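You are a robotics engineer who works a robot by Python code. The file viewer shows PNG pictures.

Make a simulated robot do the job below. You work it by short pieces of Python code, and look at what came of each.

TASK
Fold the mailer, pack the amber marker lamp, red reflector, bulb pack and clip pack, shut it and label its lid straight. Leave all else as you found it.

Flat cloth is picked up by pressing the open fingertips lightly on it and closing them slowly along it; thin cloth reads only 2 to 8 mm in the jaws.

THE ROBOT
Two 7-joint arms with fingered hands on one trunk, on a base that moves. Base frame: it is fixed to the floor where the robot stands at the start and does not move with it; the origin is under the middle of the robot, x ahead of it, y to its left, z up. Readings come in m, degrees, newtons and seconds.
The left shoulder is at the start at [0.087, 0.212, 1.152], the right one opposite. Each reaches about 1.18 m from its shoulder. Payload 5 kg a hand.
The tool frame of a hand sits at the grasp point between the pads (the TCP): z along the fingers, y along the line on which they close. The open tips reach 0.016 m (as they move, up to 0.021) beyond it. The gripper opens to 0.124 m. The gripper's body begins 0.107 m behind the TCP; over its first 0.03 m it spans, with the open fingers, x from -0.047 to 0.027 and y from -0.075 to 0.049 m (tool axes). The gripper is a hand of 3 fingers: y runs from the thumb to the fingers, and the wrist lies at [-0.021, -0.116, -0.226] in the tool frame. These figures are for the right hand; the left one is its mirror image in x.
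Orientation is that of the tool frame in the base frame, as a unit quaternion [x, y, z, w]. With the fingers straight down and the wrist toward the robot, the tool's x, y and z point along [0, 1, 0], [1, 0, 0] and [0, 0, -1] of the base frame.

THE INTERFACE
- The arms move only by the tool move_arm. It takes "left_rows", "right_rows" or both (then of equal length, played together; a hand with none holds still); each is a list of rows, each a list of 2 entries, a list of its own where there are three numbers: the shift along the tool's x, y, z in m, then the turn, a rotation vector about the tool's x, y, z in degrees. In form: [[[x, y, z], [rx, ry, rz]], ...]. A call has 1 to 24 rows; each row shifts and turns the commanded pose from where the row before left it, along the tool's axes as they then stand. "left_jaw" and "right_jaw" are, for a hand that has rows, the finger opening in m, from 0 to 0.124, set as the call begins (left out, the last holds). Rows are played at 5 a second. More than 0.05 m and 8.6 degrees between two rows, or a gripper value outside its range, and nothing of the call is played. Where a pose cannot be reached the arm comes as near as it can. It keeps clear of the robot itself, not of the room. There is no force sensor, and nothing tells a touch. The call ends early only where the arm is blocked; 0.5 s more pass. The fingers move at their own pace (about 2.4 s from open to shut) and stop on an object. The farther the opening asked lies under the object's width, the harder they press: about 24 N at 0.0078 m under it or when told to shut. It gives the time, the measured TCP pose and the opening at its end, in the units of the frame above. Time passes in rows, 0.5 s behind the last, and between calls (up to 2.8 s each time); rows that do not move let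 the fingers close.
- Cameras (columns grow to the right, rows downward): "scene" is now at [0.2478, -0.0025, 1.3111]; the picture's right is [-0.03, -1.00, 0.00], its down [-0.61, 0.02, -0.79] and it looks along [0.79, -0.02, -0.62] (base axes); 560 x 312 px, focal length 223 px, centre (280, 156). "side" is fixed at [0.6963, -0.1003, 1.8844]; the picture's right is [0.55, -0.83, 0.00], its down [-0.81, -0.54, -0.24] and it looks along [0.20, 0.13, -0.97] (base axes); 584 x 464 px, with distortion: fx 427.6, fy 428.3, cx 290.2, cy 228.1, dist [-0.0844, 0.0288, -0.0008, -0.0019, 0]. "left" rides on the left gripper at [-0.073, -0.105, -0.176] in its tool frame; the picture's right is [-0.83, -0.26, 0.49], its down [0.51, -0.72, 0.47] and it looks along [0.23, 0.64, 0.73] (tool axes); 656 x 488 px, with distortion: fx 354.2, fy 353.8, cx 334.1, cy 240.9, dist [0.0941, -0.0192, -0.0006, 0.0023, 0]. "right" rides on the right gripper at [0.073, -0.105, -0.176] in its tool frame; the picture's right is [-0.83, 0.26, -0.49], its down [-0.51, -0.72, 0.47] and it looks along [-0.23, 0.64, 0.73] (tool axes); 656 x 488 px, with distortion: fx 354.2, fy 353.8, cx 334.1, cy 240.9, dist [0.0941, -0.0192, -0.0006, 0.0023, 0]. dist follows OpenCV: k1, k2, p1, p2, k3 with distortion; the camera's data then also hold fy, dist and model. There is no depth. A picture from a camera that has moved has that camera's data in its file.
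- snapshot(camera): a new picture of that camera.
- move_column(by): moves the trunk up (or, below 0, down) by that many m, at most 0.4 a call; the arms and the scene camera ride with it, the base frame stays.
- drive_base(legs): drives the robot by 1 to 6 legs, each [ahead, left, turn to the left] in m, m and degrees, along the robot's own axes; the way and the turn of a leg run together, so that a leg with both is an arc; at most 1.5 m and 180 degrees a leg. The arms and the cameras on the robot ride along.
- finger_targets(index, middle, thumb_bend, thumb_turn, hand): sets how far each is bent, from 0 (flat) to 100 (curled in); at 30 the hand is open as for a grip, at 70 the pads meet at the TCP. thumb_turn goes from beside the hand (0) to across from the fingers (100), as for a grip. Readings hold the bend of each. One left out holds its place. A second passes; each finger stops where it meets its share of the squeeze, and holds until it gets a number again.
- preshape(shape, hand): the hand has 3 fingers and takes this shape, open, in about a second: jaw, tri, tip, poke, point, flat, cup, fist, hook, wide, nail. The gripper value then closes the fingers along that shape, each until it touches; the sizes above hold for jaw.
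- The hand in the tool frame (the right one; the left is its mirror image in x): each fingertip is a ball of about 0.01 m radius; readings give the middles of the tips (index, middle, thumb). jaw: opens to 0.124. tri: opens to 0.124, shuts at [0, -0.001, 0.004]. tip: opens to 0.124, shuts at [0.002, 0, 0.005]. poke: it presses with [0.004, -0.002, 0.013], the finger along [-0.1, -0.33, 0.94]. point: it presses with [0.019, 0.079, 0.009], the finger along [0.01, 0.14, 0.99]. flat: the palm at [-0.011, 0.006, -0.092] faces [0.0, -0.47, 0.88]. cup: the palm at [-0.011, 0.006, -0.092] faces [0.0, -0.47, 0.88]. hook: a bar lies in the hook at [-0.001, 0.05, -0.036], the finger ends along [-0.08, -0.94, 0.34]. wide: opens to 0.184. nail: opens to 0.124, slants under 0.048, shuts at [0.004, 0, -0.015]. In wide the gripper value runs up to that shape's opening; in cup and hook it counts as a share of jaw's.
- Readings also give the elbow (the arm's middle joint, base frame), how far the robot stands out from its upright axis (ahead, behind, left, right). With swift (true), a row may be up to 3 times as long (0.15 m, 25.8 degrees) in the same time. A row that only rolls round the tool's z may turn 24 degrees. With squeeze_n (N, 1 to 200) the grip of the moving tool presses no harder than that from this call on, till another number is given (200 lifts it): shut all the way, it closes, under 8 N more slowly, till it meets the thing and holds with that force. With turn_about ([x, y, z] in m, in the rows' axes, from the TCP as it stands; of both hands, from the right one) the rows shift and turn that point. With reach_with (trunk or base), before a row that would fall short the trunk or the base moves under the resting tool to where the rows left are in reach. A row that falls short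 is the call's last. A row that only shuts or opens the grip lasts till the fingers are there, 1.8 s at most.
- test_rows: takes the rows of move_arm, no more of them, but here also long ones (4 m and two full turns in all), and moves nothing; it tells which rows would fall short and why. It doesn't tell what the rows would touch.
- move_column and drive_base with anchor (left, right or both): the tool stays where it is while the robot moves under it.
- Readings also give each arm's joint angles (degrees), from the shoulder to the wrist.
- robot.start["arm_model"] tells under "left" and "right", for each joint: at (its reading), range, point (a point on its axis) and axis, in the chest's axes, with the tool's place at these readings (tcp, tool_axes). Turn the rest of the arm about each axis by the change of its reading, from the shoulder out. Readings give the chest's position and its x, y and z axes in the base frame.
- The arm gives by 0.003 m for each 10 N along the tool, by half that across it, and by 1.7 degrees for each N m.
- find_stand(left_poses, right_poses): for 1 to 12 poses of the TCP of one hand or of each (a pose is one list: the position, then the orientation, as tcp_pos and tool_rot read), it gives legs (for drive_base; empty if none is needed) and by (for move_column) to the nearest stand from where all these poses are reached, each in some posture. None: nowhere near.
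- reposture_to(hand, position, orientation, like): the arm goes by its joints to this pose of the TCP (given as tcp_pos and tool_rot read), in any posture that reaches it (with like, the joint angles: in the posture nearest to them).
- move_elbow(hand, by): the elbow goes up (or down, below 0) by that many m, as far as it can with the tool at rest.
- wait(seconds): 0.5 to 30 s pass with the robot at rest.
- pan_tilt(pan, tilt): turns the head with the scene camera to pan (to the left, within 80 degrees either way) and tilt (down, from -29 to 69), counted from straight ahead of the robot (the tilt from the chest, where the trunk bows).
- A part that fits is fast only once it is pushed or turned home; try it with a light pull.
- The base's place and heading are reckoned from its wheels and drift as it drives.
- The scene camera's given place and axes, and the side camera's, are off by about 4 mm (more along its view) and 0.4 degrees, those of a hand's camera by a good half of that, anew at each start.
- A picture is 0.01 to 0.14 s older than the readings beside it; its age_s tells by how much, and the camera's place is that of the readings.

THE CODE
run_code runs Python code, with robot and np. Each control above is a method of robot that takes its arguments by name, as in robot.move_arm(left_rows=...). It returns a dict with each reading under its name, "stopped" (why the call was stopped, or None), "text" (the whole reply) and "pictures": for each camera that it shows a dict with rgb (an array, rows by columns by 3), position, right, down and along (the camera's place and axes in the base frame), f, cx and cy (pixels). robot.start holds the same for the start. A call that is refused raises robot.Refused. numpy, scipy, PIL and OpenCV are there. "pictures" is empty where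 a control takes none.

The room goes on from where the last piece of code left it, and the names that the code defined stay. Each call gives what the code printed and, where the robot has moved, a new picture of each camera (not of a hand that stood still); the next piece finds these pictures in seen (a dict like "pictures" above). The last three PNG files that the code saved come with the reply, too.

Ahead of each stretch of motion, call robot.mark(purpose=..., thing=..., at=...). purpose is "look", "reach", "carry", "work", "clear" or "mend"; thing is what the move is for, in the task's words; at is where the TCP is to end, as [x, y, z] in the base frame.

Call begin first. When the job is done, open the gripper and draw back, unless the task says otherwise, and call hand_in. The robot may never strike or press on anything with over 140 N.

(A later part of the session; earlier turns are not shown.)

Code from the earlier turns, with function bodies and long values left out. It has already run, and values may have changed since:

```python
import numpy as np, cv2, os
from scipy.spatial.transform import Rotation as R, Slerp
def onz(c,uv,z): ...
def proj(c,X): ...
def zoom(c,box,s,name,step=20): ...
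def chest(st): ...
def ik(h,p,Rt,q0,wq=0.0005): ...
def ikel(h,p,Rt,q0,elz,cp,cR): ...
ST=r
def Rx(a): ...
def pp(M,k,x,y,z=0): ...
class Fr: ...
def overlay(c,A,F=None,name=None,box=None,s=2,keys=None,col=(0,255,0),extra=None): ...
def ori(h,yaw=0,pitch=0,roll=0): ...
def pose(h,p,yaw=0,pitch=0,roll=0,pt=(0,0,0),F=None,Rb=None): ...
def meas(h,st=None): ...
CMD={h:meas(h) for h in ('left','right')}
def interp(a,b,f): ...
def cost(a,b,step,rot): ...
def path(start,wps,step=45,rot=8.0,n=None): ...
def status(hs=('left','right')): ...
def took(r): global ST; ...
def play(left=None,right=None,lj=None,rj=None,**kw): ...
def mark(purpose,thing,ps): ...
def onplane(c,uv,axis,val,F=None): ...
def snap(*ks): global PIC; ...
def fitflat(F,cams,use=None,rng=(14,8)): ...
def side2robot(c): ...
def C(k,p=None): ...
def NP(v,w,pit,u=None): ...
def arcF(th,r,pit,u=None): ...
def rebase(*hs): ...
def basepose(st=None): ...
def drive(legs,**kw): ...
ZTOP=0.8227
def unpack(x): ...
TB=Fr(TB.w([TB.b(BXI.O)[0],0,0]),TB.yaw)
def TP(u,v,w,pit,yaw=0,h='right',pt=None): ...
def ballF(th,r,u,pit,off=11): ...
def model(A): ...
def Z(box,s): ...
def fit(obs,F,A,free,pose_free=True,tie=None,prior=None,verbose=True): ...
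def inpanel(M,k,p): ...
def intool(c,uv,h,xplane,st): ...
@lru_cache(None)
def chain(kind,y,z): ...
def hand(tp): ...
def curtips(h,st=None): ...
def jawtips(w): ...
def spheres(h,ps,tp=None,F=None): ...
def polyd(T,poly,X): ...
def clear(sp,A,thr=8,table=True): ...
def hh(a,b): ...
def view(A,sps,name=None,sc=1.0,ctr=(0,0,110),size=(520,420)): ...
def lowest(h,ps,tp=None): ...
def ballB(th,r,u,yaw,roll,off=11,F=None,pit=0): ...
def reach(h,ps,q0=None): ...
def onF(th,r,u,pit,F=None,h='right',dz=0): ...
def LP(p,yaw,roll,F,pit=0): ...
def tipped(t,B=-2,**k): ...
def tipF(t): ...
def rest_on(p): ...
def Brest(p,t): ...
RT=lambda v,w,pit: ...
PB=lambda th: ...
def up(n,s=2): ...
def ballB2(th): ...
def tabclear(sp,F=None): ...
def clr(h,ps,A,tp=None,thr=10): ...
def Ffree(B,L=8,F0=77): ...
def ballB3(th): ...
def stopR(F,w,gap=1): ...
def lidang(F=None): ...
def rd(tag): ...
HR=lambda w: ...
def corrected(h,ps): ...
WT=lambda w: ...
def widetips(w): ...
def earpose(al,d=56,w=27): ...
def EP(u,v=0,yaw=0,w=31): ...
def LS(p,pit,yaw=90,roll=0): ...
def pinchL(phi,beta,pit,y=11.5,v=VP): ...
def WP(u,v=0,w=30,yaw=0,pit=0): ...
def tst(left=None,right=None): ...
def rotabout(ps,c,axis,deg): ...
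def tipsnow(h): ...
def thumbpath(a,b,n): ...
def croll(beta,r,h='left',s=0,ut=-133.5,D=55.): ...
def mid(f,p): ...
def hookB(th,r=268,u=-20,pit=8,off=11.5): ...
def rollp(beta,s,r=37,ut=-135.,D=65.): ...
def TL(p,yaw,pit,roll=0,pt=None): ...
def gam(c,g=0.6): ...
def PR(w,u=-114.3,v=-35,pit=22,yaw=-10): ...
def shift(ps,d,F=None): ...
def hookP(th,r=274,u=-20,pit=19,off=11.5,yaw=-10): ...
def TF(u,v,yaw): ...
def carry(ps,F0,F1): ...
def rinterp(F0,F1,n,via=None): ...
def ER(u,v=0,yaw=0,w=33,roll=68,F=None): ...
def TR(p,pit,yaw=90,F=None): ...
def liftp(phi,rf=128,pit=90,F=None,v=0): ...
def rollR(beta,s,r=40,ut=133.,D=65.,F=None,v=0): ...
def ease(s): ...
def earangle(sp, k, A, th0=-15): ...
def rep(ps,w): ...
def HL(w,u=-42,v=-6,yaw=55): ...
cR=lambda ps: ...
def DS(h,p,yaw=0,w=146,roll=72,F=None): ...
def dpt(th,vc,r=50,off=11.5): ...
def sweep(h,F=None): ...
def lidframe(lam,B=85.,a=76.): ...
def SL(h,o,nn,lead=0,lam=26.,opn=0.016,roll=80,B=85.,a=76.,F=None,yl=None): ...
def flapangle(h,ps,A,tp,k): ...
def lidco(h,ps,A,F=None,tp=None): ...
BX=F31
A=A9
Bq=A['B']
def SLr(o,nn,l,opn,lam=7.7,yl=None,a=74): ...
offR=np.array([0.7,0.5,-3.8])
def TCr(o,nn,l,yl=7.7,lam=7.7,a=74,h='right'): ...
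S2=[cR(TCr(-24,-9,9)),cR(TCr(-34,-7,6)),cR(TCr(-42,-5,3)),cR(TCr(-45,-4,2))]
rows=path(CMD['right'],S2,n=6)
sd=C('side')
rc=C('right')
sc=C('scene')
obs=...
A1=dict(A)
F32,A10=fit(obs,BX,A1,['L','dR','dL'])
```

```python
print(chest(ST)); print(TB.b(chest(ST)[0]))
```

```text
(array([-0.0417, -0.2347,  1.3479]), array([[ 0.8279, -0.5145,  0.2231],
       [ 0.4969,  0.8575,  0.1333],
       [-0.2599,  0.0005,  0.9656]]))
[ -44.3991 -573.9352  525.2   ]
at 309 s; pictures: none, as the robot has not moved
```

```python
def IK(h,ps,q0=None,elw=None,ch=None,w=0.002):
    cp_,cr_=ch or chest(ST); q0=np.array(ST[h+'_joint angles'] if q0 is None else q0,float)
    if elw is None: q,e,er,pts=ik(h,cr_.T@(ps[0]-cp_),cr_.T@ps[1],q0,w)
    else: q,e,er,pts=ikel(h,cr_.T@(ps[0]-cp_),cr_.T@ps[1],q0,TB.w(np.array([0,0,elw]))[2],cp_,cr_)
    return q,e*1000,er,TB.b(cp_+pts@cr_.T)
def show(h,ps,q0=None,**k):
    q,e,er,P_=IK(h,ps,q0,**k); return f"q{q.round(0).astype(int).tolist()} e{e:.0f}/{er:.0f} el{P_[3].round(0).astype(int).tolist()} wr{P_[5].round(0).astype(int).tolist()}"
print(show('right',meas('right')), show('left',meas('left')))
BX=F32; A=A10
for (u,v,yaw) in ((0,140,0),(0,140,10),(0,140,20),(0,140,30),(40,140,10),(60,150,25)):
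    Fq=TF(u,v,yaw); print('--',u,v,yaw)
    print(' R carry',show('right',carry(meas('right'),BX,Fq)))
    for nm_,ps in (('start',SL('left',50,25,12,lam=10,opn=0.05,F=Fq,B=90)),('end',SL('left',-45,-12,2,lam=8,opn=0.005,F=Fq,B=90))):
        print(' L',nm_,show('left',ps,[33,30,-46,108,-37,-34,147]),'|',show('left',ps,[33,30,-46,108,-143,34,-33]),'|',show('left',ps))
    print(' R press',show('right',pose('right',(20,5,12),55,2,0,F=Fq),[40,40,-30,90,30,-60,60]),'|',show('right',pose('right',(20,5,12),55,2,0,F=Fq)))
```

```text
q[33, 29, -46, 108, -37, -34, 147] e0/0 el[389, -423, 119] wr[88, -99, 151] q[58, 29, -45, 78, -99, 77, 116] e0/0 el[-443, -218, 221] wr[-220, 163, 240]
-- 0 140 0
 R carry q[55, 38, -53, 77, -31, 29, 159] e0/0 el[456, -316, 230] wr[297, 90, 151]
 L start q[60, 37, -50, 61, -31, 46, 156] e0/0 el[-502, -228, 256] wr[-401, 194, 168] | q[81, 42, -94, 61, -162, -44, -50] e0/0 el[-529, -181, 366] wr[-401, 194, 168] | q[51, 24, -18, 61, -66, 58, 170] e0/0 el[-426, -247, 183] wr[-401, 195, 168]
 L end q[52, 39, -52, 83, -30, 19, 158] e0/0 el[-523, -277, 223] wr[-297, 98, 154] | q[65, 45, -74, 83, -162, -18, -59] e0/0 el[-549, -240, 293] wr[-297, 98, 154] | q[47, 36, -42, 83, -47, 23, 170] e0/0 el[-502, -293, 194] wr[-298, 98, 154]
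 R press q[55, 27, -48, 87, 59, -61, -21] e0/0 el[377, -277, 199] wr[133, 91, 233] | q[112, 22, -141, 87, -50, 5, 151] e0/0 el[355, -126, 550] wr[134, 92, 233]
-- 0 140 10
 R carry q[60, 34, -54, 66, -32, 43, 158] e0/0 el[425, -274, 240] wr[301, 142, 151]
 L start q[52, 44, -47, 76, -29, 30, 157] e0/0 el[-552, -287, 244] wr[-404, 124, 168] | q[71, 50, -80, 76, -162, -28, -56] e0/0 el[-583, -244, 338] wr[-404, 124, 168] | q[45, 36, -29, 76, -52, 37, 170] e0/0 el[-511, -305, 192] wr[-404, 124, 167]
 L end q[46, 42, -49, 91, -29, 5, 156] e0/0 el[-539, -312, 210] wr[-286, 47, 154] | q[50, 44, -55, 91, -162, -5, -68] e0/0 el[-551, -300, 231] wr[-286, 47, 154] | q[44, 40, -46, 91, -45, 6, 170] e0/0 el[-533, -318, 200] wr[-286, 47, 154]
 R press q[55, 24, -44, 82, 64, -66, -36] e0/0 el[356, -269, 194] wr[140, 115, 233] | q[81, 34, -89, 82, -90, 39, 152] e0/0 el[428, -199, 354] wr[140, 115, 233]
-- 0 140 20
 R carry q[65, 27, -56, 53, -33, 58, 157] e0/0 el[381, -228, 255] wr[296, 194, 152]
 L start q[43, 48, -42, 89, -28, 15, 156] e0/0 el[-583, -342, 234] wr[-395, 54, 168] | q[53, 53, -60, 89, -162, -14, -63] e0/0 el[-608, -315, 289] wr[-395, 54, 168] | q[39, 44, -34, 89, -47, 18, 170] e0/0 el[-563, -354, 205] wr[-395, 54, 167]
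 L end q[40, 41, -45, 99, -30, -8, 153] e0/0 el[-541, -346, 189] wr[-265, -1, 154] | q[34, 36, -35, 99, -162, 7, -80] e0/0 el[-512, -369, 154] wr[-265, -1, 154] | q[41, 42, -47, 99, -36, -9, 161] e0/0 el[-545, -342, 195] wr[-265, -1, 154]
 R press q[56, 21, -41, 77, 68, -72, -49] e0/0 el[334, -257, 192] wr[142, 140, 233] | q[82, 32, -89, 77, -79, 44, 134] e0/0 el[413, -189, 355] wr[142, 140, 233]
-- 0 140 30
 R carry q[71, 19, -57, 36, -35, 75, 153] e0/0 el[316, -178, 280] wr[282, 244, 152]
 L start q[33, 49, -36, 100, -29, 0, 155] e0/0 el[-596, -393, 218] wr[-374, -13, 168] | q[33, 49, -36, 100, -162, 0, -73] e0/0 el[-596, -394, 217] wr[-374, -13, 168] | q[33, 49, -36, 100, -45, 0, 170] e0/0 el[-596, -394, 217] wr[-375, -13, 167]
 L end q[34, 39, -41, 105, -33, -21, 152] e0/0 el[-529, -378, 163] wr[-237, -45, 154] | q[22, 21, -18, 105, -162, 18, -98] e0/0 el[-412, -444, 78] wr[-237, -45, 154] | q[32, 38, -39, 105, -31, -20, 149] e0/0 el[-523, -384, 155] wr[-237, -45, 154]
 R press q[57, 18, -39, 72, 71, -78, -60] e0/0 el[311, -243, 196] wr[140, 165, 233] | q[82, 29, -86, 72, -73, 51, 120] e0/0 el[394, -180, 349] wr[140, 164, 233]
-- 40 140 10
 R carry q[60, 35, -53, 64, -31, 47, 158] e0/0 el[437, -280, 245] wr[341, 142, 151]
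 L start q[53, 42, -49, 78, -30, 26, 157] e0/0 el[-539, -277, 239] wr[-364, 124, 168] | q[70, 48, -79, 78, -162, -25, -57] e0/0 el[-569, -235, 327] wr[-364, 124, 168] | q[46, 36, -34, 78, -51, 32, 170] e0/0 el[-506, -295, 195] wr[-364, 124, 167]
 L end q[48, 39, -52, 92, -29, 2, 156] e0/0 el[-521, -297, 206] wr[-246, 47, 154] | q[49, 40, -54, 92, -162, -2, -70] e0/0 el[-525, -292, 213] wr[-246, 47, 154] | q[47, 39, -51, 91, -44, 2, 170] e0/0 el[-518, -299, 201] wr[-246, 47, 154]
 R press q[54, 26, -42, 82, 66, -67, -39] e0/0 el[374, -281, 194] wr[180, 115, 233] | q[80, 37, -87, 82, -88, 40, 147] e0/0 el[449, -215, 353] wr[180, 115, 233]
-- 60 150 25
 R carry q[70, 24, -55, 37, -34, 74, 153] e0/0 el[353, -195, 280] wr[350, 229, 152]
 L start q[43, 46, -45, 95, -29, 2, 155] e0/0 el[-568, -338, 220] wr[-326, 30, 168] | q[44, 46, -47, 95, -162, -2, -71] e0/0 el[-572, -334, 227] wr[-326, 30, 168] | q[42, 45, -44, 95, -45, 2, 170] e0/0 el[-565, -340, 215] wr[-327, 30, 167]
 L end q[40, 35, -47, 100, -31, -19, 150] e0/0 el[-498, -334, 163] wr[-192, -14, 154] | q[29, 21, -25, 100, -162, 16, -95] e0/0 el[-405, -397, 88] wr[-192, -14, 154] | q[40, 35, -46, 100, -30, -18, 149] e0/0 el[-496, -336, 160] wr[-192, -14, 154]
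 R press q[56, 22, -36, 73, 71, -78, -60] e0/0 el[342, -256, 198] wr[201, 162, 233] | q[80, 34, -84, 73, -74, 51, 121] e0/0 el[427, -201, 348] wr[202, 162, 233]
at 309 s; pictures: none, as the robot has not moved
```

```python
FN=TF(30,135,0)
mL=meas('left'); mR=meas('right')
print(BX.b(CMD['left'][0]))
La=shift(CMD['left'],(-2,-6,22)); Lb=shift(CMD['left'],(-14,-30,70)); Lc=shift(CMD['left'],(-45,-55,125))
rowsL=path(CMD['left'],[La,Lb,Lc],step=30)
spR=spheres('right',mR)
for p in rowsL:
    sp=spheres('left',p); print(BX.b(p[0]).round(0),clear(sp,A,12,table=False)[:3],hh(sp,spR))
print(tst(left=rowsL))
# turn
Fs=rinterp(BX,FN,8)
hinge=lambda F_:F_.w(np.array([0,77+76.5*np.cos(np.radians(A['B'])),75.3]))
rowsR=[]
for k,F_ in enumerate(Fs):
    p=carry(CMD['right'],BX,F_); ang=-7.0*(k+1)/len(Fs)
    Rr=R.from_rotvec(F_.R[:,0]*np.radians(ang)).as_matrix(); hg=hinge(F_)
    rowsR.append((hg+Rr@(p[0]-hg),Rr@p[1]))
print(tst(right=rowsR)); q=None
for p in rowsR:
    print(show('right',p,q)); q=IK('right',p,q)[0]
AN=dict(A); AN['L']=A['L']-7
print(lidco('right',rowsR[-1],AN,FN), lidco('right',CMD['right'],A,BX))
```

```text
[2.4221 0.735  8.    ]
[-1. -8. 35.] [] (30, 'palm', 'th3')
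[ -7. -21.  61.] [] (34, 'mid1', 'th3')
[-16. -33.  86.] [] (39, 'mid1', 'th3')
[-29. -44. 109.] [] (56, 'mid1', 'th3')
[-43. -54. 133.] [] (78, 'mid1', 'th3')
every row is in reach
every row is in reach
q[36, 33, -47, 107, -32, -28, 148] e0/0 el[418, -411, 141] wr[123, -81, 157]
q[39, 37, -48, 104, -28, -21, 149] e0/0 el[444, -398, 165] wr[158, -59, 159]
q[43, 40, -50, 101, -24, -14, 151] e0/0 el[465, -384, 190] wr[191, -37, 161]
q[47, 42, -54, 97, -21, -6, 152] e0/0 el[481, -369, 214] wr[223, -13, 163]
q[51, 44, -57, 93, -20, 2, 154] e0/0 el[491, -353, 237] wr[252, 13, 165]
q[56, 45, -60, 88, -19, 10, 157] e0/0 el[496, -337, 256] wr[279, 39, 167]
q[59, 45, -63, 83, -19, 19, 159] e0/0 el[495, -320, 271] wr[303, 66, 168]
q[63, 44, -65, 77, -20, 27, 161] e0/0 el[490, -302, 282] wr[325, 94, 170]
[[59.3, 86.7, -9.6], [63.7, 61.6, -9.3], [62.9, 78.2, 14.4]] [[59.3, 86.7, -9.6], [63.7, 61.6, -9.3], [62.9, 78.2, 14.4]]
at 309 s; pictures: scene, side
```

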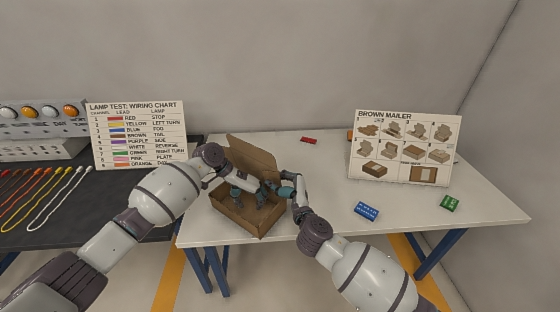

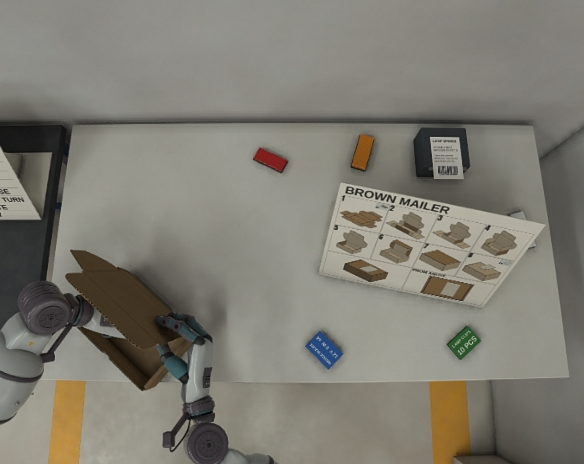

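```python
OP=0.055; tpw=np.array(widetips(OP))
def SLl(o,nn,l,F=None,lam=4.,yl=None,a=76,opn=OP,B=92.): return SL('left',o,nn,l,lam=lam,B=B,opn=opn,yl=yl,a=a,F=F)
Lpre=SLl(100,20,10,F=FN)
N=12
Fs=rinterp(BX,FN,8); Fs=Fs+[FN]*(N-8)
Lmid=interp(Lc,Lpre,0.55); Lmid=(TB.w(np.array([-225,135,175.])),Lmid[1])
rowsL2=path(Lc,[Lmid,Lpre],n=N)
print(len(path(Lc,[Lmid,Lpre])),cost(Lc,Lpre,45,8))
q=IK('left',Lc)[0]
for p,F_ in zip(rowsL2,Fs):
    sp=spheres('left',p,tpw,F=F_); print(TB.b(p[0]).round(0),clear(sp,A,30,table=False)[:2],show('left',p,q)); q=IK('left',p,q)[0]
```

```text
14 13.490502217564229
[-182.  119.  139.] [] q[60, 37, -37, 85, -88, 85, 125] e0/0 el[-511, -232, 260] wr[-323, 160, 347]
[-190.  122.  146.] [] q[59, 37, -35, 82, -84, 84, 129] e0/0 el[-513, -236, 256] wr[-350, 168, 338]
[-197.  125.  152.] [] q[57, 38, -32, 80, -80, 83, 133] e0/0 el[-515, -242, 251] wr[-377, 172, 326]
[-205.  128.  158.] [] q[56, 38, -30, 78, -77, 82, 137] e0/0 el[-518, -250, 246] wr[-402, 172, 314]
[-213.  130.  165.] [] q[54, 38, -28, 77, -73, 80, 142] e0/0 el[-521, -258, 240] wr[-424, 170, 300]
[-220.  133.  171.] [] q[52, 39, -26, 76, -70, 78, 147] e0/0 el[-526, -269, 234] wr[-445, 163, 286]
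[-221.  144.  174.] [] q[51, 38, -24, 75, -68, 76, 152] e0/0 el[-522, -274, 226] wr[-457, 163, 269]
[-212.  168.  170.] [(27, 'dL', 'idx3')] q[51, 36, -23, 71, -67, 73, 156] e0/0 el[-507, -268, 219] wr[-455, 171, 246]
[-203.  191.  166.] [] q[51, 34, -23, 68, -66, 69, 160] e0/0 el[-493, -264, 211] wr[-451, 177, 224]
[-195.  215.  163.] [] q[51, 32, -22, 66, -65, 65, 165] e0/0 el[-479, -260, 204] wr[-444, 181, 203]
[-186.  238.  159.] [] q[51, 30, -23, 64, -63, 60, 170] e0/0 el[-469, -257, 199] wr[-433, 184, 185]
[-177.  262.  156.] [] q[55, 34, -36, 62, -47, 49, 170] e0/0 el[-492, -247, 225] wr[-419, 186, 168]
at 309 s; pictures: none, as the robot has not moved
```

```python
FN=TF(30,130,6)
Lpre=SLl(100,20,10,F=FN)
Lmid=interp(Lc,Lpre,0.55); Lmid=(TB.w(np.array([-228,125,178.])),Lmid[1])
rowsL2=path(Lc,[Lmid,Lpre],n=14)
Fs=rinterp(BX,FN,9); rowsR=[]
for k,F_ in enumerate(Fs):
    p=shift(carry(CMD['right'],BX,F_),(0,0,2.5 if k<8 else 0.5)); ang=-7.0*(k+1)/len(Fs)
    Rr=R.from_rotvec(F_.R[:,0]*np.radians(ang)).as_matrix(); hg=hinge(F_)
    rowsR.append((hg+Rr@(p[0]-hg),Rr@p[1]))
Fall=Fs+[FN]*5
print(min([c_[0] for p,F_ in zip(rowsL2,Fall) for c_ in clear(spheres('left',p,tpw,F=F_),A,60,table=False)]+[99]))
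t_=tst(left=rowsL+rowsL2,right=[CMD['right']]*5+rowsR+[rowsR[-1]]*5); print(t_)
assert t_.startswith('every')
mark('clear','left hand out of the mailer',Lc)
play(left=rowsL,right=[CMD['right']]*5,rj=0.0)
status()
snap()
zoom(C('side'),(40,230,310,464),3,'a.png')
```

```text
27
every row is in reach
left tcp [-41.8 -50.8 130.1] err [ 0.8  3.5 -2.9] [ 0.2 -0.3  0.2] w 0.0452 wide [56.0, 56.0, 56.0, 100.0] elb [ -76. -532.  262.] q [ 60.  37. -40.  88. -92.  84. 121.]
   tips [[-10.3, -39.9, 126.1], [-23.6, -19.9, 126.2], [-68.2, -69.9, 124.8]]
right tcp [ 65.6  59.8 148. ] err [-0.3  1.4 -4. ] [ 0.  -0.3  0.2] w 0.0008 wide [70.0, 69.0, 70.0, 100.0] elb [ 736. -100.  118.] q [ 33.  29. -46. 108. -37. -34. 147.]
   tips [[60.0, 68.4, 156.1], [63.3, 72.4, 132.9], [62.2, 45.7, 144.3]]
at 310 s; pictures: scene, right, left, side, a.png
```

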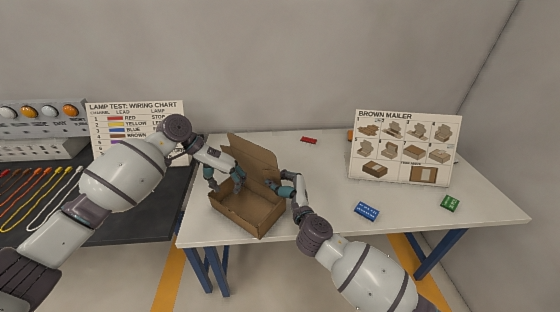

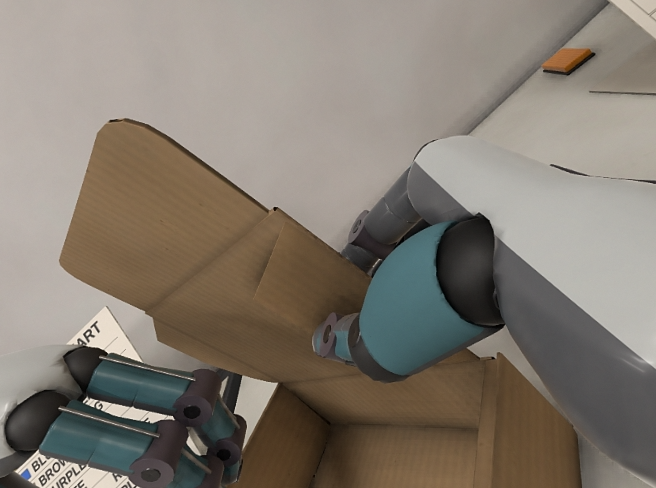

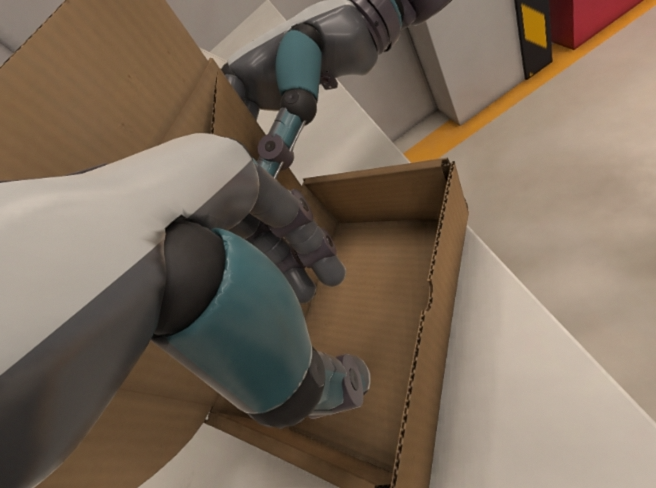

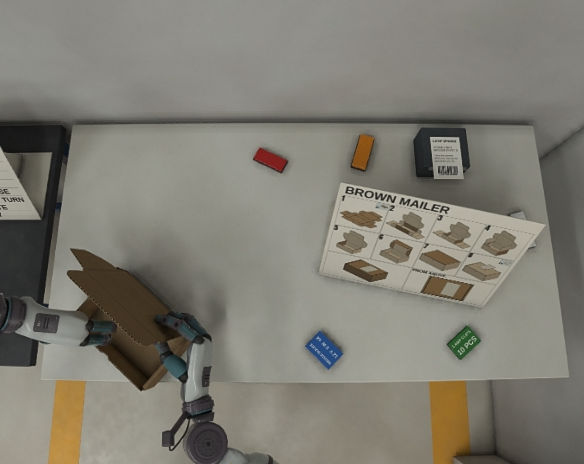

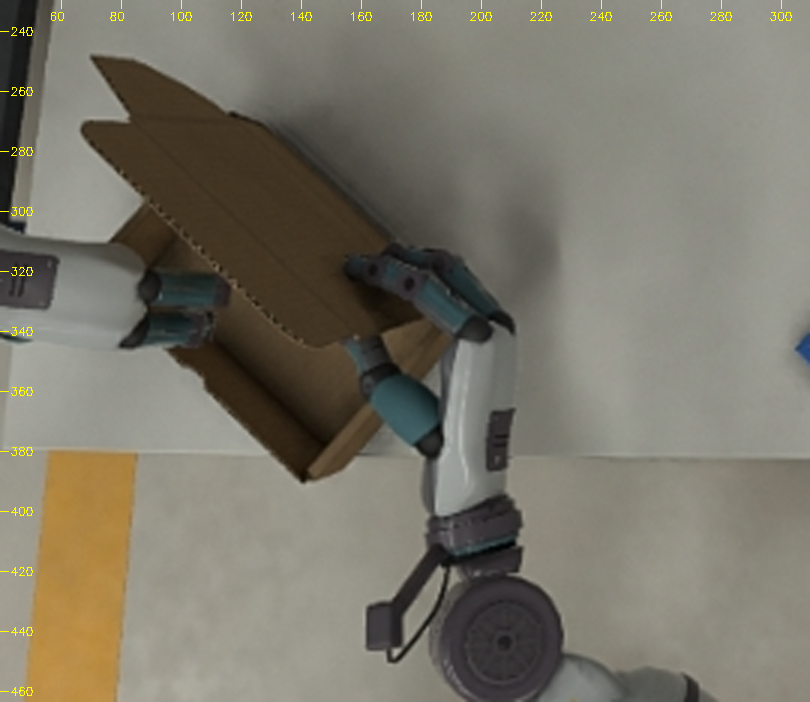

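```python
sc=C('scene'); print('chart corner',TB.b(onz(sc,(190,167),ZTOP)) if False else '')
mark('carry','the mailer, turned square for its left flap',rowsR[-1])
play(left=rowsL2[:9],right=rowsR,lj=OP)
status()
snap()
zoom(C('side'),(100,220,370,454),3,'a.png')
```

```text
chart corner 
left tcp [-99.1 -56.8 173.3] err [-1.4  3.2 -0.1] [ 0.1 -0.3  0.2] w 0.0531 wide [52.0, 52.0, 53.0, 100.0] elb [ -44. -597.  209.] q [ 47.  38. -22.  78. -67.  68. 157.]
   tips [[-93.0, -21.6, 189.6], [-107.7, -17.6, 171.0], [-93.4, -91.5, 158.9]]
right tcp [100.4 184.6 148.9] err [-0.6  2.  -4.8] [-0.3 -0.1  0.2] w 0.0008 wide [70.0, 69.0, 70.0, 100.0] elb [707.  69. 298.] q [ 68.  42. -72.  71. -15.  35. 158.]
   tips [[89.9, 186.7, 156.0], [91.0, 189.4, 132.4], [108.6, 172.1, 147.0]]
at 313 s; pictures: scene, right, left, side, a.png
```

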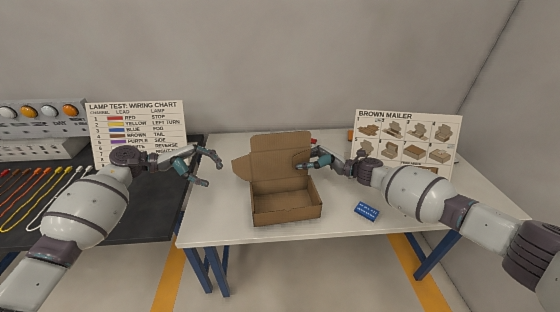

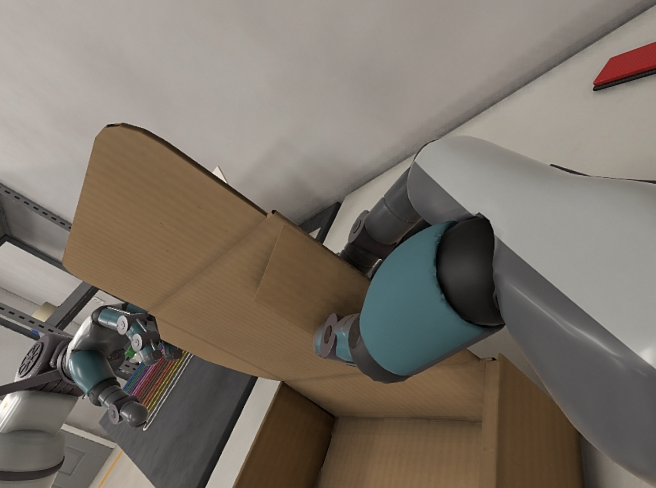

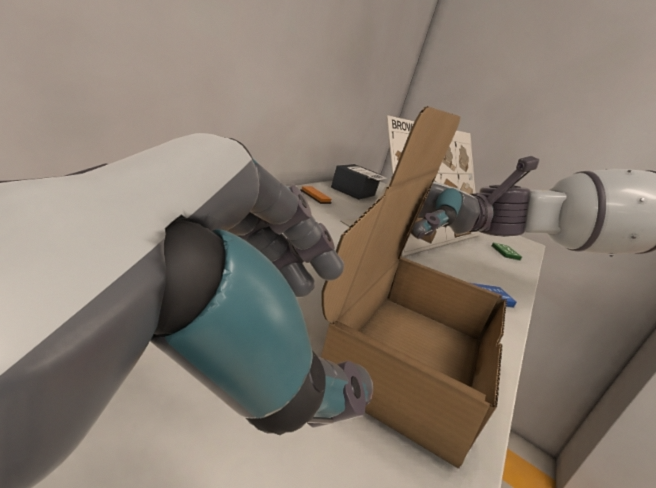

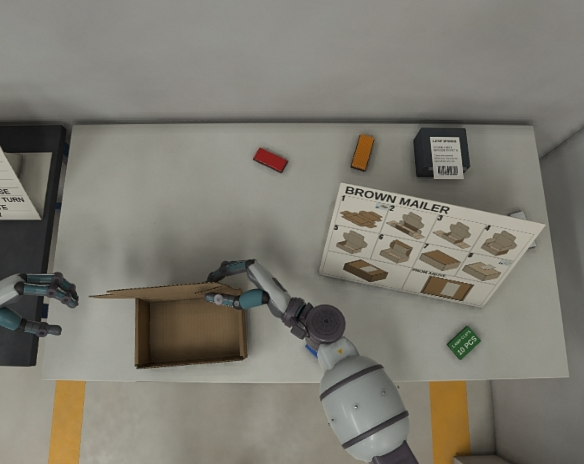

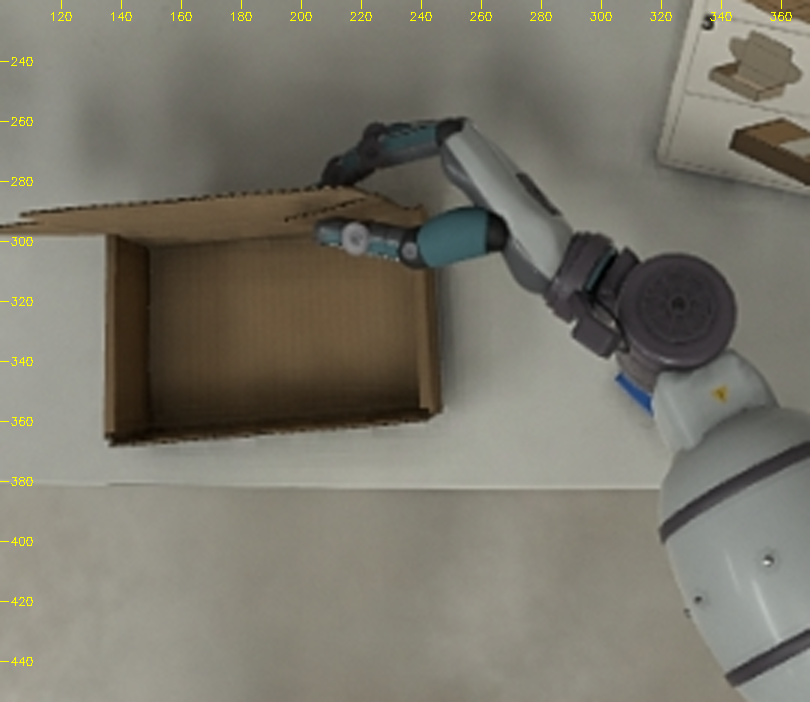

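```python
sd=C('side'); rc=C('right'); sc=C('scene'); lc=C('left')
AN=dict(A); AN['L']=1; AN['dL']=0
overlay(lc,AN,F=FN,name='a.png',s=2,box=(280,90,560,488),keys=['F','B','L','T','dL','oL','oR'])
overlay(sd,AN,F=FN,name='b.png',s=4,box=(70,260,270,390),keys=['F','B','L','T','dL','oL','oR'])
overlay(sc,AN,F=FN,name='c.png',s=5,box=(215,115,345,240),keys=['F','B','L','T','dL','oL','oR'])
```

```text
at 313 s; pictures: a.png, b.png, c.png
```

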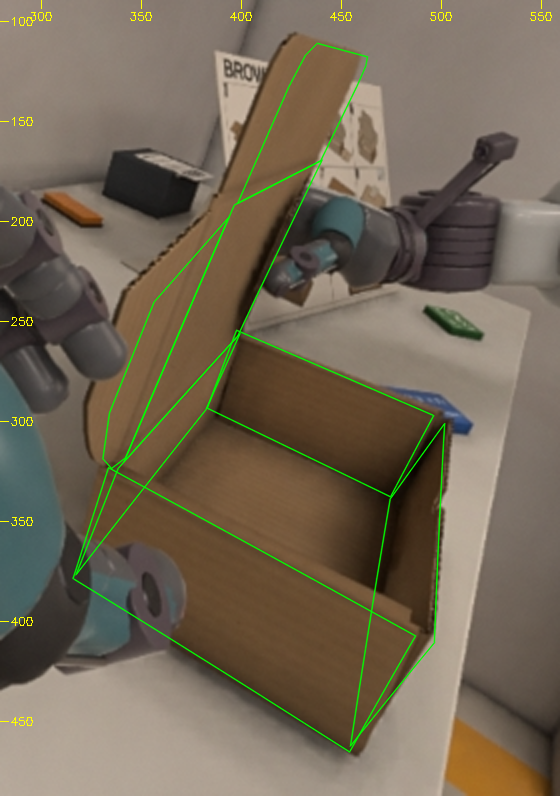

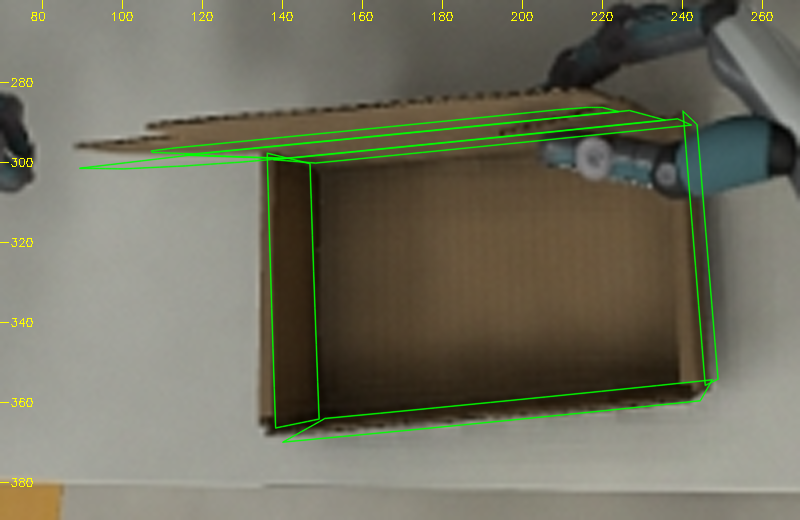

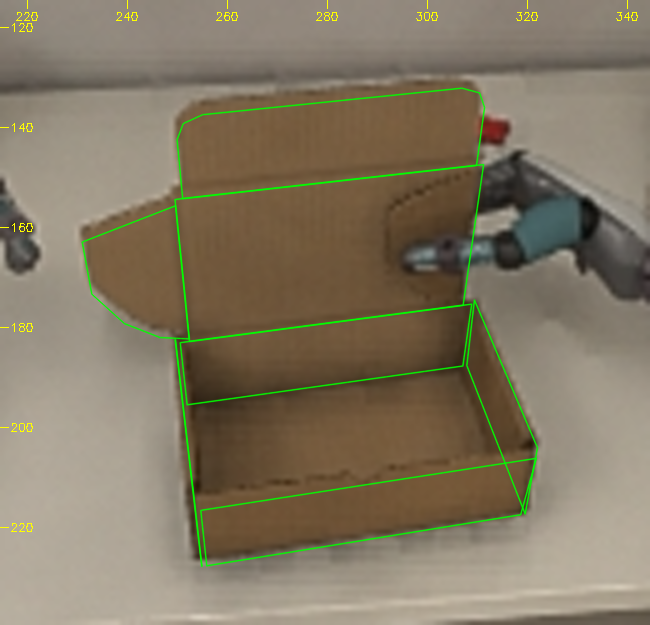

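```python
obs=[(sd,(88.5,296),'dL',(119,66.7)),(sd,(136.5,368),'F',(117.5,76)),(sd,(243,359.5),'F',(-117.5,76)),(sd,(134.7,297.5),'oL',(77,76)),(sd,(134.7,364.5),'oL',(-77,76)),
(lc,(342,235),'dL',(119,66.7)),(lc,(388,187),'L',(-110.3,148.8)),(lc,(457,465),'base',(-121,-77)),(lc,(495,407),'F',(117.5,76)),(lc,(505,301),'F',(-117.5,76)),(lc,(331,323),'oL',(77,76)),(lc,(437,169),'L',(110.3,148.8)),
(sc,(231,160.5),'dL',(119,66.7)),(sc,(253.5,226),'base',(-121,-77)),(sc,(319.5,217.5),'base',(121,-77))]
F33,A11=fit(obs,FN,AN,['L','dL','B','F'])
print(TB.b(F33.O),F33.yaw-TB.yaw,'lam',A11['B']+A11['L']-90,lidco('right',meas('right'),A11,F33))
BX=F33; A=A11; status()
overlay(lc,A,name='a.png',s=2,box=(280,90,560,488),keys=['F','B','L','T','dL','oL','oR'])
```

```text
dpose [-2.4  0.3 -0.8] {'L': -2.2, 'dL': -3.4, 'B': 93.6, 'F': 84.9} res [0.2 2.  0.3 1.2 2.3 0.4 0.8 3.  2.5 1.8 0.1 0.4 0.6 1.4 0.9]
[ 27.5701 130.033    0.    ] 5.160442408625862 lam 1.4242675133970124 [[62.4, 80.5, -9.3], [65.1, 56.8, -9.8], [65.1, 72.0, 14.5]]
left tcp [-243.7   43.   173.3] err [ 1.2  3.2 -0.1] [-0.2 -0.3  0.2] w 0.0531 wide [52.0, 52.0, 53.0, 100.0] elb [-589. -376.  209.] q [ 47.  38. -22.  78. -67.  68. 157.]
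   tips [[-214.4, 63.4, 189.6], [-221.8, 76.7, 171.0], [-264.4, 14.5, 158.9]]
right tcp [ 68.3  70.5 148.9] err [ 1.   1.9 -4.8] [-0.3  0.1  0.2] w 0.0008 wide [70.0, 69.0, 70.0, 100.0] elb [ 413. -443.  299.] q [ 68.  42. -72.  71. -15.  35. 158.]
   tips [[62.4, 79.5, 156.0], [65.1, 80.6, 132.4], [65.1, 56.0, 147.0]]
at 313 s; pictures: a.png
```

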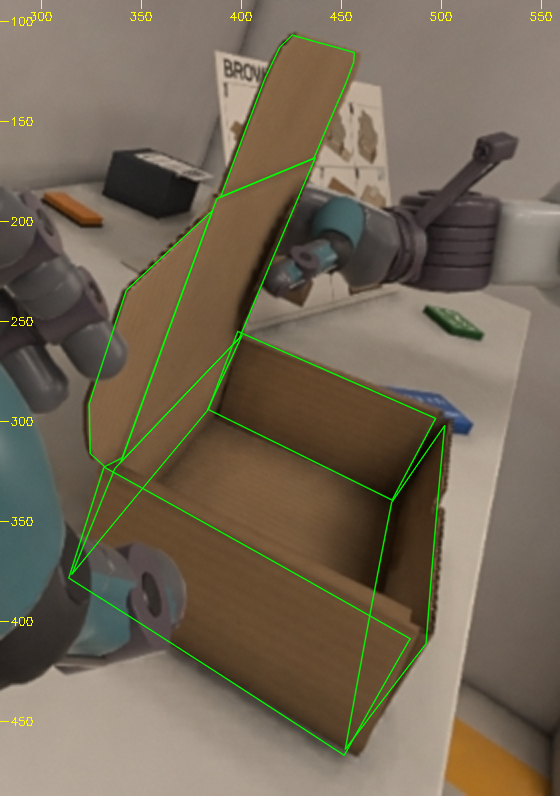

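```python
offL=np.array([1.2,3.0,-0.5]); cL=lambda ps:shift(ps,-offL)
lam=1.4; Bq=93.6
def SLl(o,nn,l,lam=1.4,yl=None,a=76,opn=OP): return SL('left',o,nn,l,lam=lam,B=Bq,opn=opn,yl=yl,a=a)
app=[SLl(100,12,8,yl=4),SLl(72,30,8,yl=4),SLl(54,28,8,yl=4)]
strk=[SLl(53,0,8,yl=4),SLl(50,-22,9,yl=4),SLl(38,-40,12,yl=4),SLl(16,-47,14,yl=4),SLl(-8,-46,12,yl=3)]
rows=path(meas('left'),app,step=30,rot=7); q=None
for p in rows:
    print(BX.b(p[0]).round(0),clear(spheres('left',p,tpw),A,25,table=False)[:3],show('left',p,q)); q=IK('left',p,q)[0]
for p in path(app[-1],strk,step=12):
    th=flapangle('left',p,A,tpw,'dL'); A2=dict(A); A2['dL']=th or 0
    print(BX.b(p[0]).round(0),th,clear(spheres('left',p,tpw),A2,12,table=False)[:4],show('left',p,q)); q=IK('left',p,q)[0]
print(tst(left=[cL(p) for p in rows+strk]))
```

```text
[-238.   56.  170.] [(24, 'dL', 'idx3')] q[46, 37, -21, 77, -66, 65, 160] e0/0 el[-521, -298, 203] wr[-460, 140, 234]
[-232.   68.  167.] [] q[45, 36, -20, 76, -65, 62, 164] e0/0 el[-514, -300, 195] wr[-456, 138, 218]
[-226.   81.  164.] [] q[44, 35, -20, 76, -65, 58, 168] e0/0 el[-507, -303, 187] wr[-450, 136, 204]
[-220.   93.  161.] [] q[45, 37, -24, 75, -60, 51, 170] e0/0 el[-518, -304, 195] wr[-443, 133, 191]
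[-215.  106.  158.] [] q[47, 40, -33, 75, -50, 43, 170] e0/0 el[-536, -300, 214] wr[-434, 130, 179]
[-209.  118.  155.] [(23, 'dL', 'th3')] q[49, 42, -39, 75, -42, 36, 170] e0/0 el[-546, -296, 227] wr[-423, 126, 168]
[-188.  133.  155.] [(13, 'dL', 'th3'), (23, 'dL', 'th2')] q[51, 41, -42, 73, -41, 34, 170] e0/0 el[-533, -279, 229] wr[-403, 140, 167]
[-162.  136.  155.] [(2, 'dL', 'th2'), (4, 'dL', 'th3')] q[53, 39, -45, 73, -41, 32, 170] e0/0 el[-523, -268, 230] wr[-377, 146, 167]
[-162.  125.  155.] 6.0 [(2, 'dL', 'th2'), (4, 'dL', 'th3')] q[52, 40, -45, 76, -40, 30, 170] e0/0 el[-531, -275, 230] wr[-376, 135, 167]
[-161.  114.  155.] 14.0 [(1, 'dL', 'th2'), (3, 'dL', 'th3')] q[51, 41, -45, 78, -40, 29, 170] e0/0 el[-538, -283, 230] wr[-374, 124, 167]
[-160.  103.  154.] 22.0 [(2, 'dL', 'th2'), (2, 'dL', 'th3')] q[50, 42, -45, 80, -39, 28, 170] e0/0 el[-544, -290, 230] wr[-373, 114, 167]
[-158.   93.  154.] 32.0 [(2, 'dL', 'th3'), (5, 'dL', 'th2')] q[50, 43, -45, 81, -39, 28, 170] e0/0 el[-549, -295, 230] wr[-371, 105, 166]
[-155.   83.  154.] 42.0 [(1, 'dL', 'th3'), (8, 'dL', 'th2')] q[49, 43, -46, 82, -39, 28, 170] e0/0 el[-552, -299, 231] wr[-368, 99, 166]
[-148.   74.  154.] 54.0 [(2, 'dL', 'th3')] q[49, 43, -46, 83, -39, 29, 170] e0/0 el[-552, -298, 231] wr[-363, 97, 167]
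[-140.   67.  153.] 64.0 [(2, 'dL', 'th3')] q[50, 43, -47, 83, -39, 29, 170] e0/0 el[-551, -297, 231] wr[-356, 96, 167]
[-130.   64.  153.] 76.0 [(2, 'dL', 'th3')] q[50, 43, -48, 83, -39, 29, 170] e0/0 el[-547, -292, 232] wr[-347, 98, 167]
[-119.   61.  153.] 88.0 [(2, 'dL', 'th3')] q[51, 43, -49, 84, -39, 29, 170] e0/0 el[-544, -288, 232] wr[-337, 99, 167]
[-108.   61.  153.] 102.0 [(1, 'dL', 'th3')] q[52, 43, -51, 84, -38, 26, 170] e0/0 el[-543, -283, 236] wr[-325, 96, 167]
[-97.  62. 153.] 118.0 [(3, 'dL', 'th3')] q[53, 42, -53, 85, -37, 23, 170] e0/0 el[-542, -278, 239] wr[-313, 94, 167]
every row is in reach
at 313 s; pictures: scene, side
```

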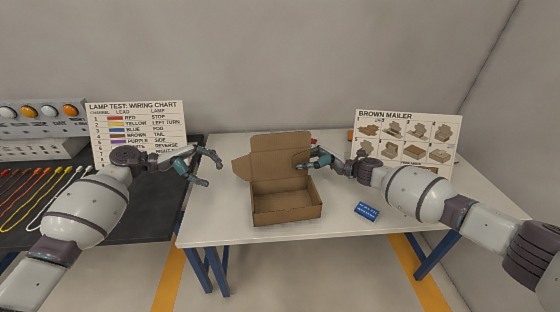

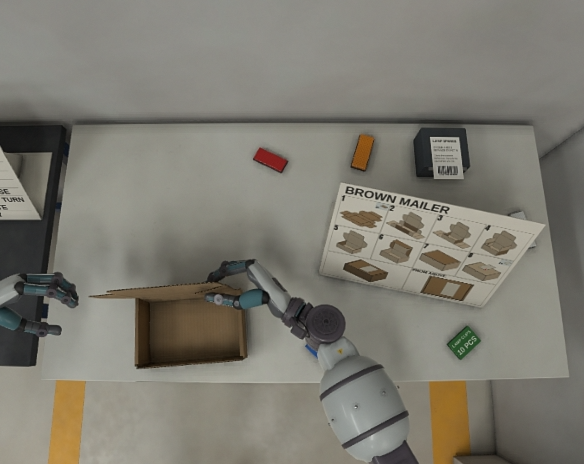

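```python
app=[SLl(100,16,8,yl=5),SLl(76,36,8,yl=5),SLl(55,34,8,yl=5)]
rows=[cL(p) for p in path(meas('left'),app,step=32,rot=7)]
st=[cL(p) for p in path(app[-1],strk[:3],step=15)]
Rd=shift(CMD['right'],(0,0,-2.5))
print(tst(left=rows+st,right=[Rd]*len(rows+st)))
mark('reach','left dust flap of the mailer',rows[-1])
play(left=rows,right=[Rd])
status()
e=BX.b(meas('left')[0])-BX.b(app[-1][0]); print('approach error',e.round(1))
assert np.abs(e).max()<5
mark('work','left dust flap of the mailer',cL(strk[-1]))
play(left=st)
status()
snap()
zoom(C('side'),(70,240,290,400),4,'a.png')
```

```text
every row is in reach
left tcp [-162.2  140.   154.3] err [ 2.   0.9 -2.2] [-0.1 -0.2 -0.1] w 0.053 wide [52.0, 52.0, 53.0, 100.0] elb [-567. -353.  211.] q [ 51.  36. -38.  72. -48.  35. 172.]
   tips [[-150.9, 175.9, 165.3], [-154.7, 177.5, 141.6], [-164.1, 102.2, 150.4]]
right tcp [ 67.2  70.4 148.8] err [-0.1  1.7 -2.4] [-0.4  0.1 -0.1] w 0.0 wide [70.0, 69.0, 70.0, 100.0] elb [ 410. -444.  295.] q [ 68.  42. -72.  71. -15.  35. 158.]
   tips [[60.1, 78.9, 158.5], [64.1, 80.4, 132.2], [64.0, 55.8, 146.9]]
approach error [ 0.8 -2.1 -1.7]
left tcp [-142.5   65.8  151.2] err [ 2.   0.8 -2.8] [-0.1 -0.2  0.4] w 0.0546 wide [52.0, 52.0, 53.0, 100.0] elb [-628. -364.  252.] q [ 53.  46. -54.  84. -29.  26. 162.]
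   tips [[-129.0, 101.1, 161.5], [-132.8, 102.5, 137.9], [-146.8, 28.7, 148.1]]
right tcp [ 67.5  69.9 148.5] err [ 0.2  1.2 -2.7] [-0.5  0.1  0.4] w 0.0 wide [70.0, 68.0, 69.0, 100.0] elb [ 414. -444.  299.] q [ 68.  42. -72.  71. -15.  36. 158.]
   tips [[61.0, 79.8, 158.5], [63.4, 80.5, 131.9], [64.4, 55.3, 146.7]]
at 317 s; pictures: scene, left, side, a.png
```

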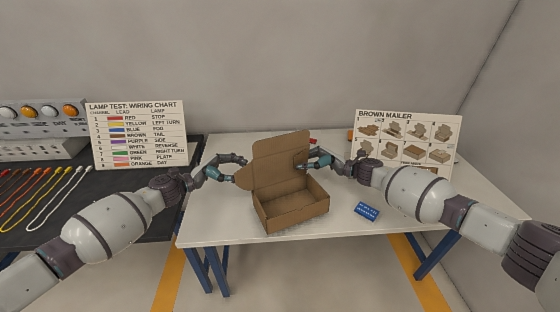

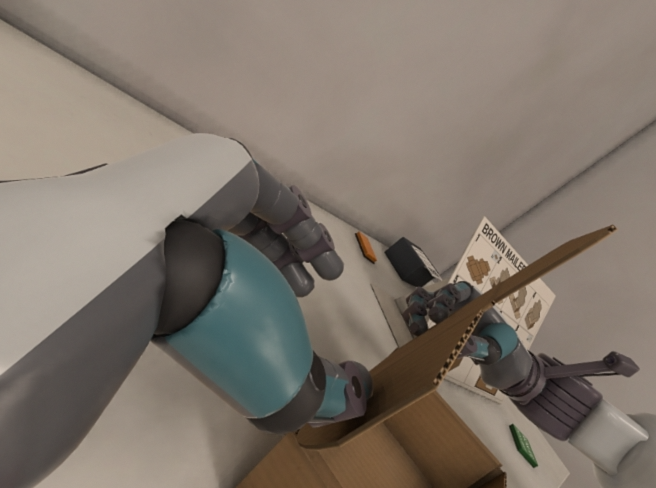

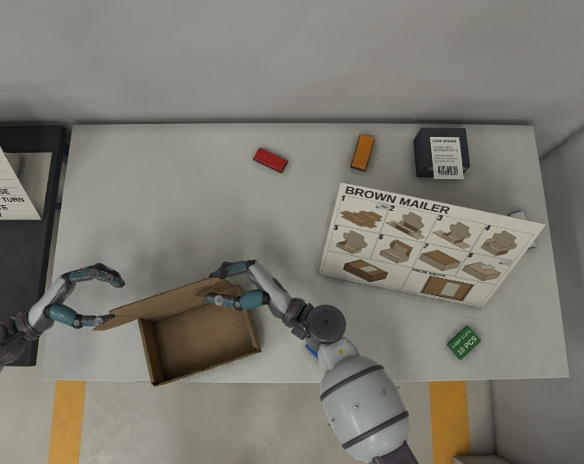

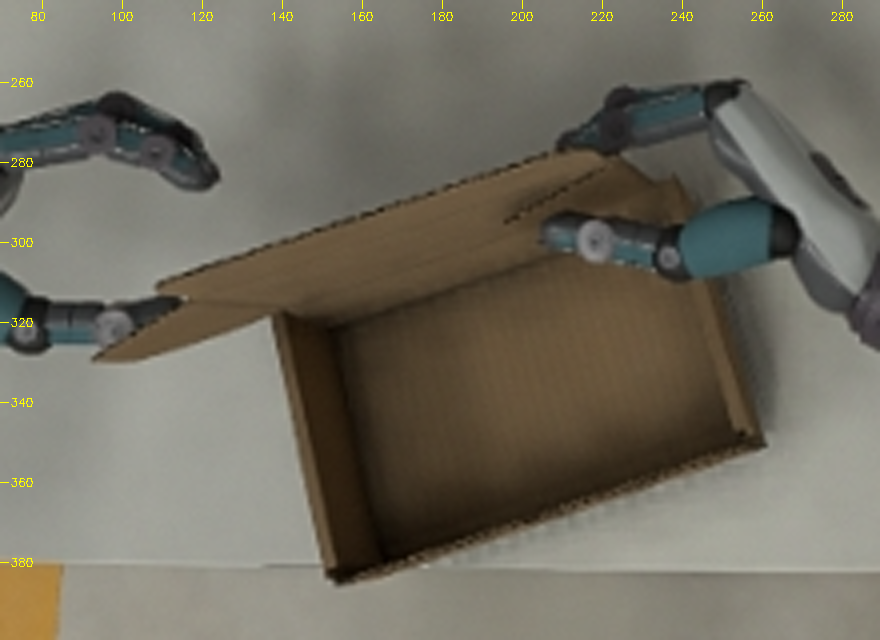

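```python
sd=C('side'); sc=C('scene'); lc=C('left')
obs=[(sd,(92.5,329),'dL',(119,66.7)),(sd,(153.5,385.5),'F',(117.5,76)),(sd,(261,351),'F',(-117.5,76)),(sd,(137.5,318),'oL',(77,76)),(sd,(151,382),'oL',(-77,76)),(sd,(116,314),'L',(-110.3,148.8)),
(lc,(436,383),'dL',(119,66.7)),(lc,(483,311),'L',(-110.3,148.8)),(sc,(267,234.5),'base',(-121,-77)),(sc,(329,211),'base',(121,-77))]
F34,A12=fit(obs,BX,A,['L','dL','F'])
print(TB.b(F34.O),F34.yaw-TB.yaw,'lam',A12['B']+A12['L']-90,lidco('right',meas('right'),A12,F34),lidco('left',meas('left'),A12,F34))
overlay(lc,A12,F=F34,name='a.png',s=2,box=(230,200,656,488),keys=['F','B','L','T','dL','oL','oR'])
zoom(C('right') if False else snap('right')['right'],(130,150,500,440),2,'b.png')
```

```text
dpose [ 16.9 -12.6  13.8] {'L': -2.7, 'dL': 8.0, 'F': 83.7} res [0.6 3.4 3.6 2.2 3.4 0.5 0.5 6.3 1.5 4.2]
[ 45.4913 118.9554   0.    ] 18.976921720157172 lam 0.841444576998029 [[65.0, 83.0, -8.3], [67.5, 56.4, -7.9], [62.4, 71.6, 16.5]] [[-114.4, 85.1, -74.3], [-117.8, 61.4, -76.2], [-149.1, 72.6, -8.1]]
at 317 s; pictures: a.png, b.png
```

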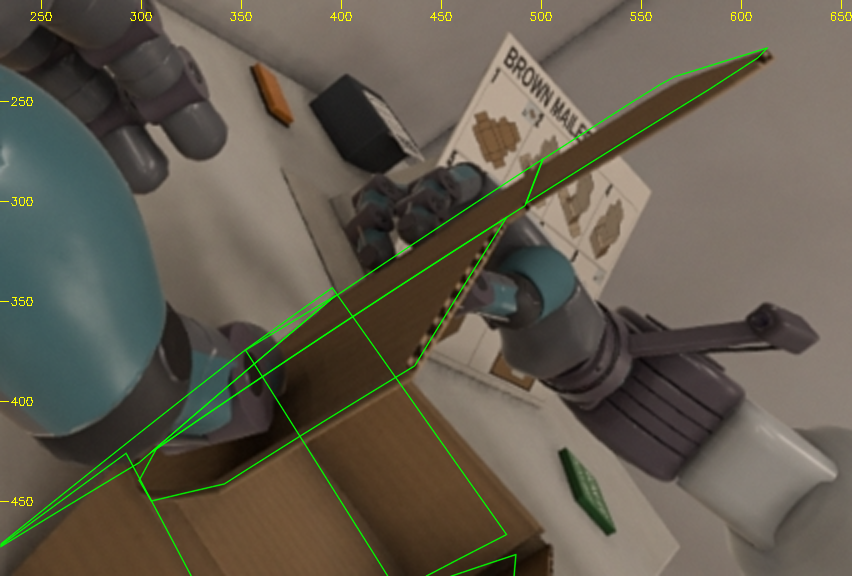

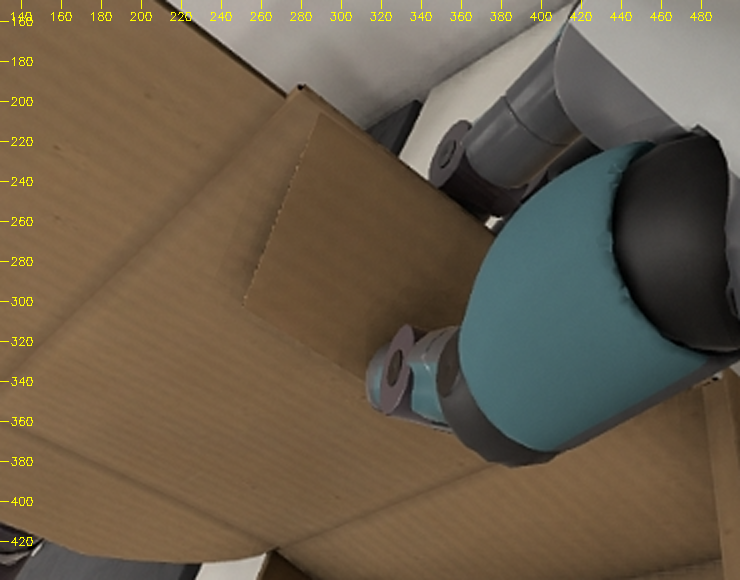

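```python
rc=C('right')
obs2=obs+[(rc,(281,194),'L',(110.3,148.8)),(rc,(268,423),'B',(-110,76.5)),(lc,(501,465),'oR',(-77,76)) ]
obs2=obs2[:-1]+[(lc,(501,465),'oR',(77,76))]
F34,A12=fit(obs2,BX,A,['L','dL','F','B','tilt','roll','z'])
print(TB.b(F34.O),F34.yaw-TB.yaw,'lam',A12['B']+A12['L']-90,lidco('right',meas('right'),A12,F34),lidco('left',meas('left'),A12,F34))
overlay(lc,A12,F=F34,name='a.png',s=2,box=(230,200,656,488),keys=['F','B','L','T','dL','oL','oR'])
overlay(sd,A12,F=F34,name='b.png',s=4,box=(70,250,290,400),keys=['F','B','L','T','dL','oL','oR'])
overlay(sc,A12,F=F34,name='c.png',s=5,box=(215,115,345,245),keys=['F','B','L','T','dL','oL','oR'])
```

```text
dpose [ 20.5 -27.1  13.4] {'L': 10.5, 'dL': 9.3, 'F': 87.1, 'B': 89.0, 'tilt': 8.0, 'roll': -0.1, 'z': 0.1} res [0.6 0.2 4.6 0.7 2.5 0.8 0.7 5.6 0.6 1.4 0.1 1.3 1.3]
[ 50.4652 104.9095   0.    ] 18.55498556507841 lam 9.542858213950964 [[64.4, 83.6, -8.1], [66.8, 57.0, -7.4], [61.9, 72.4, 16.8]] [[-115.5, 85.1, -72.9], [-118.9, 61.4, -74.5], [-149.7, 73.5, -6.3]]
at 317 s; pictures: a.png, b.png, c.png
```

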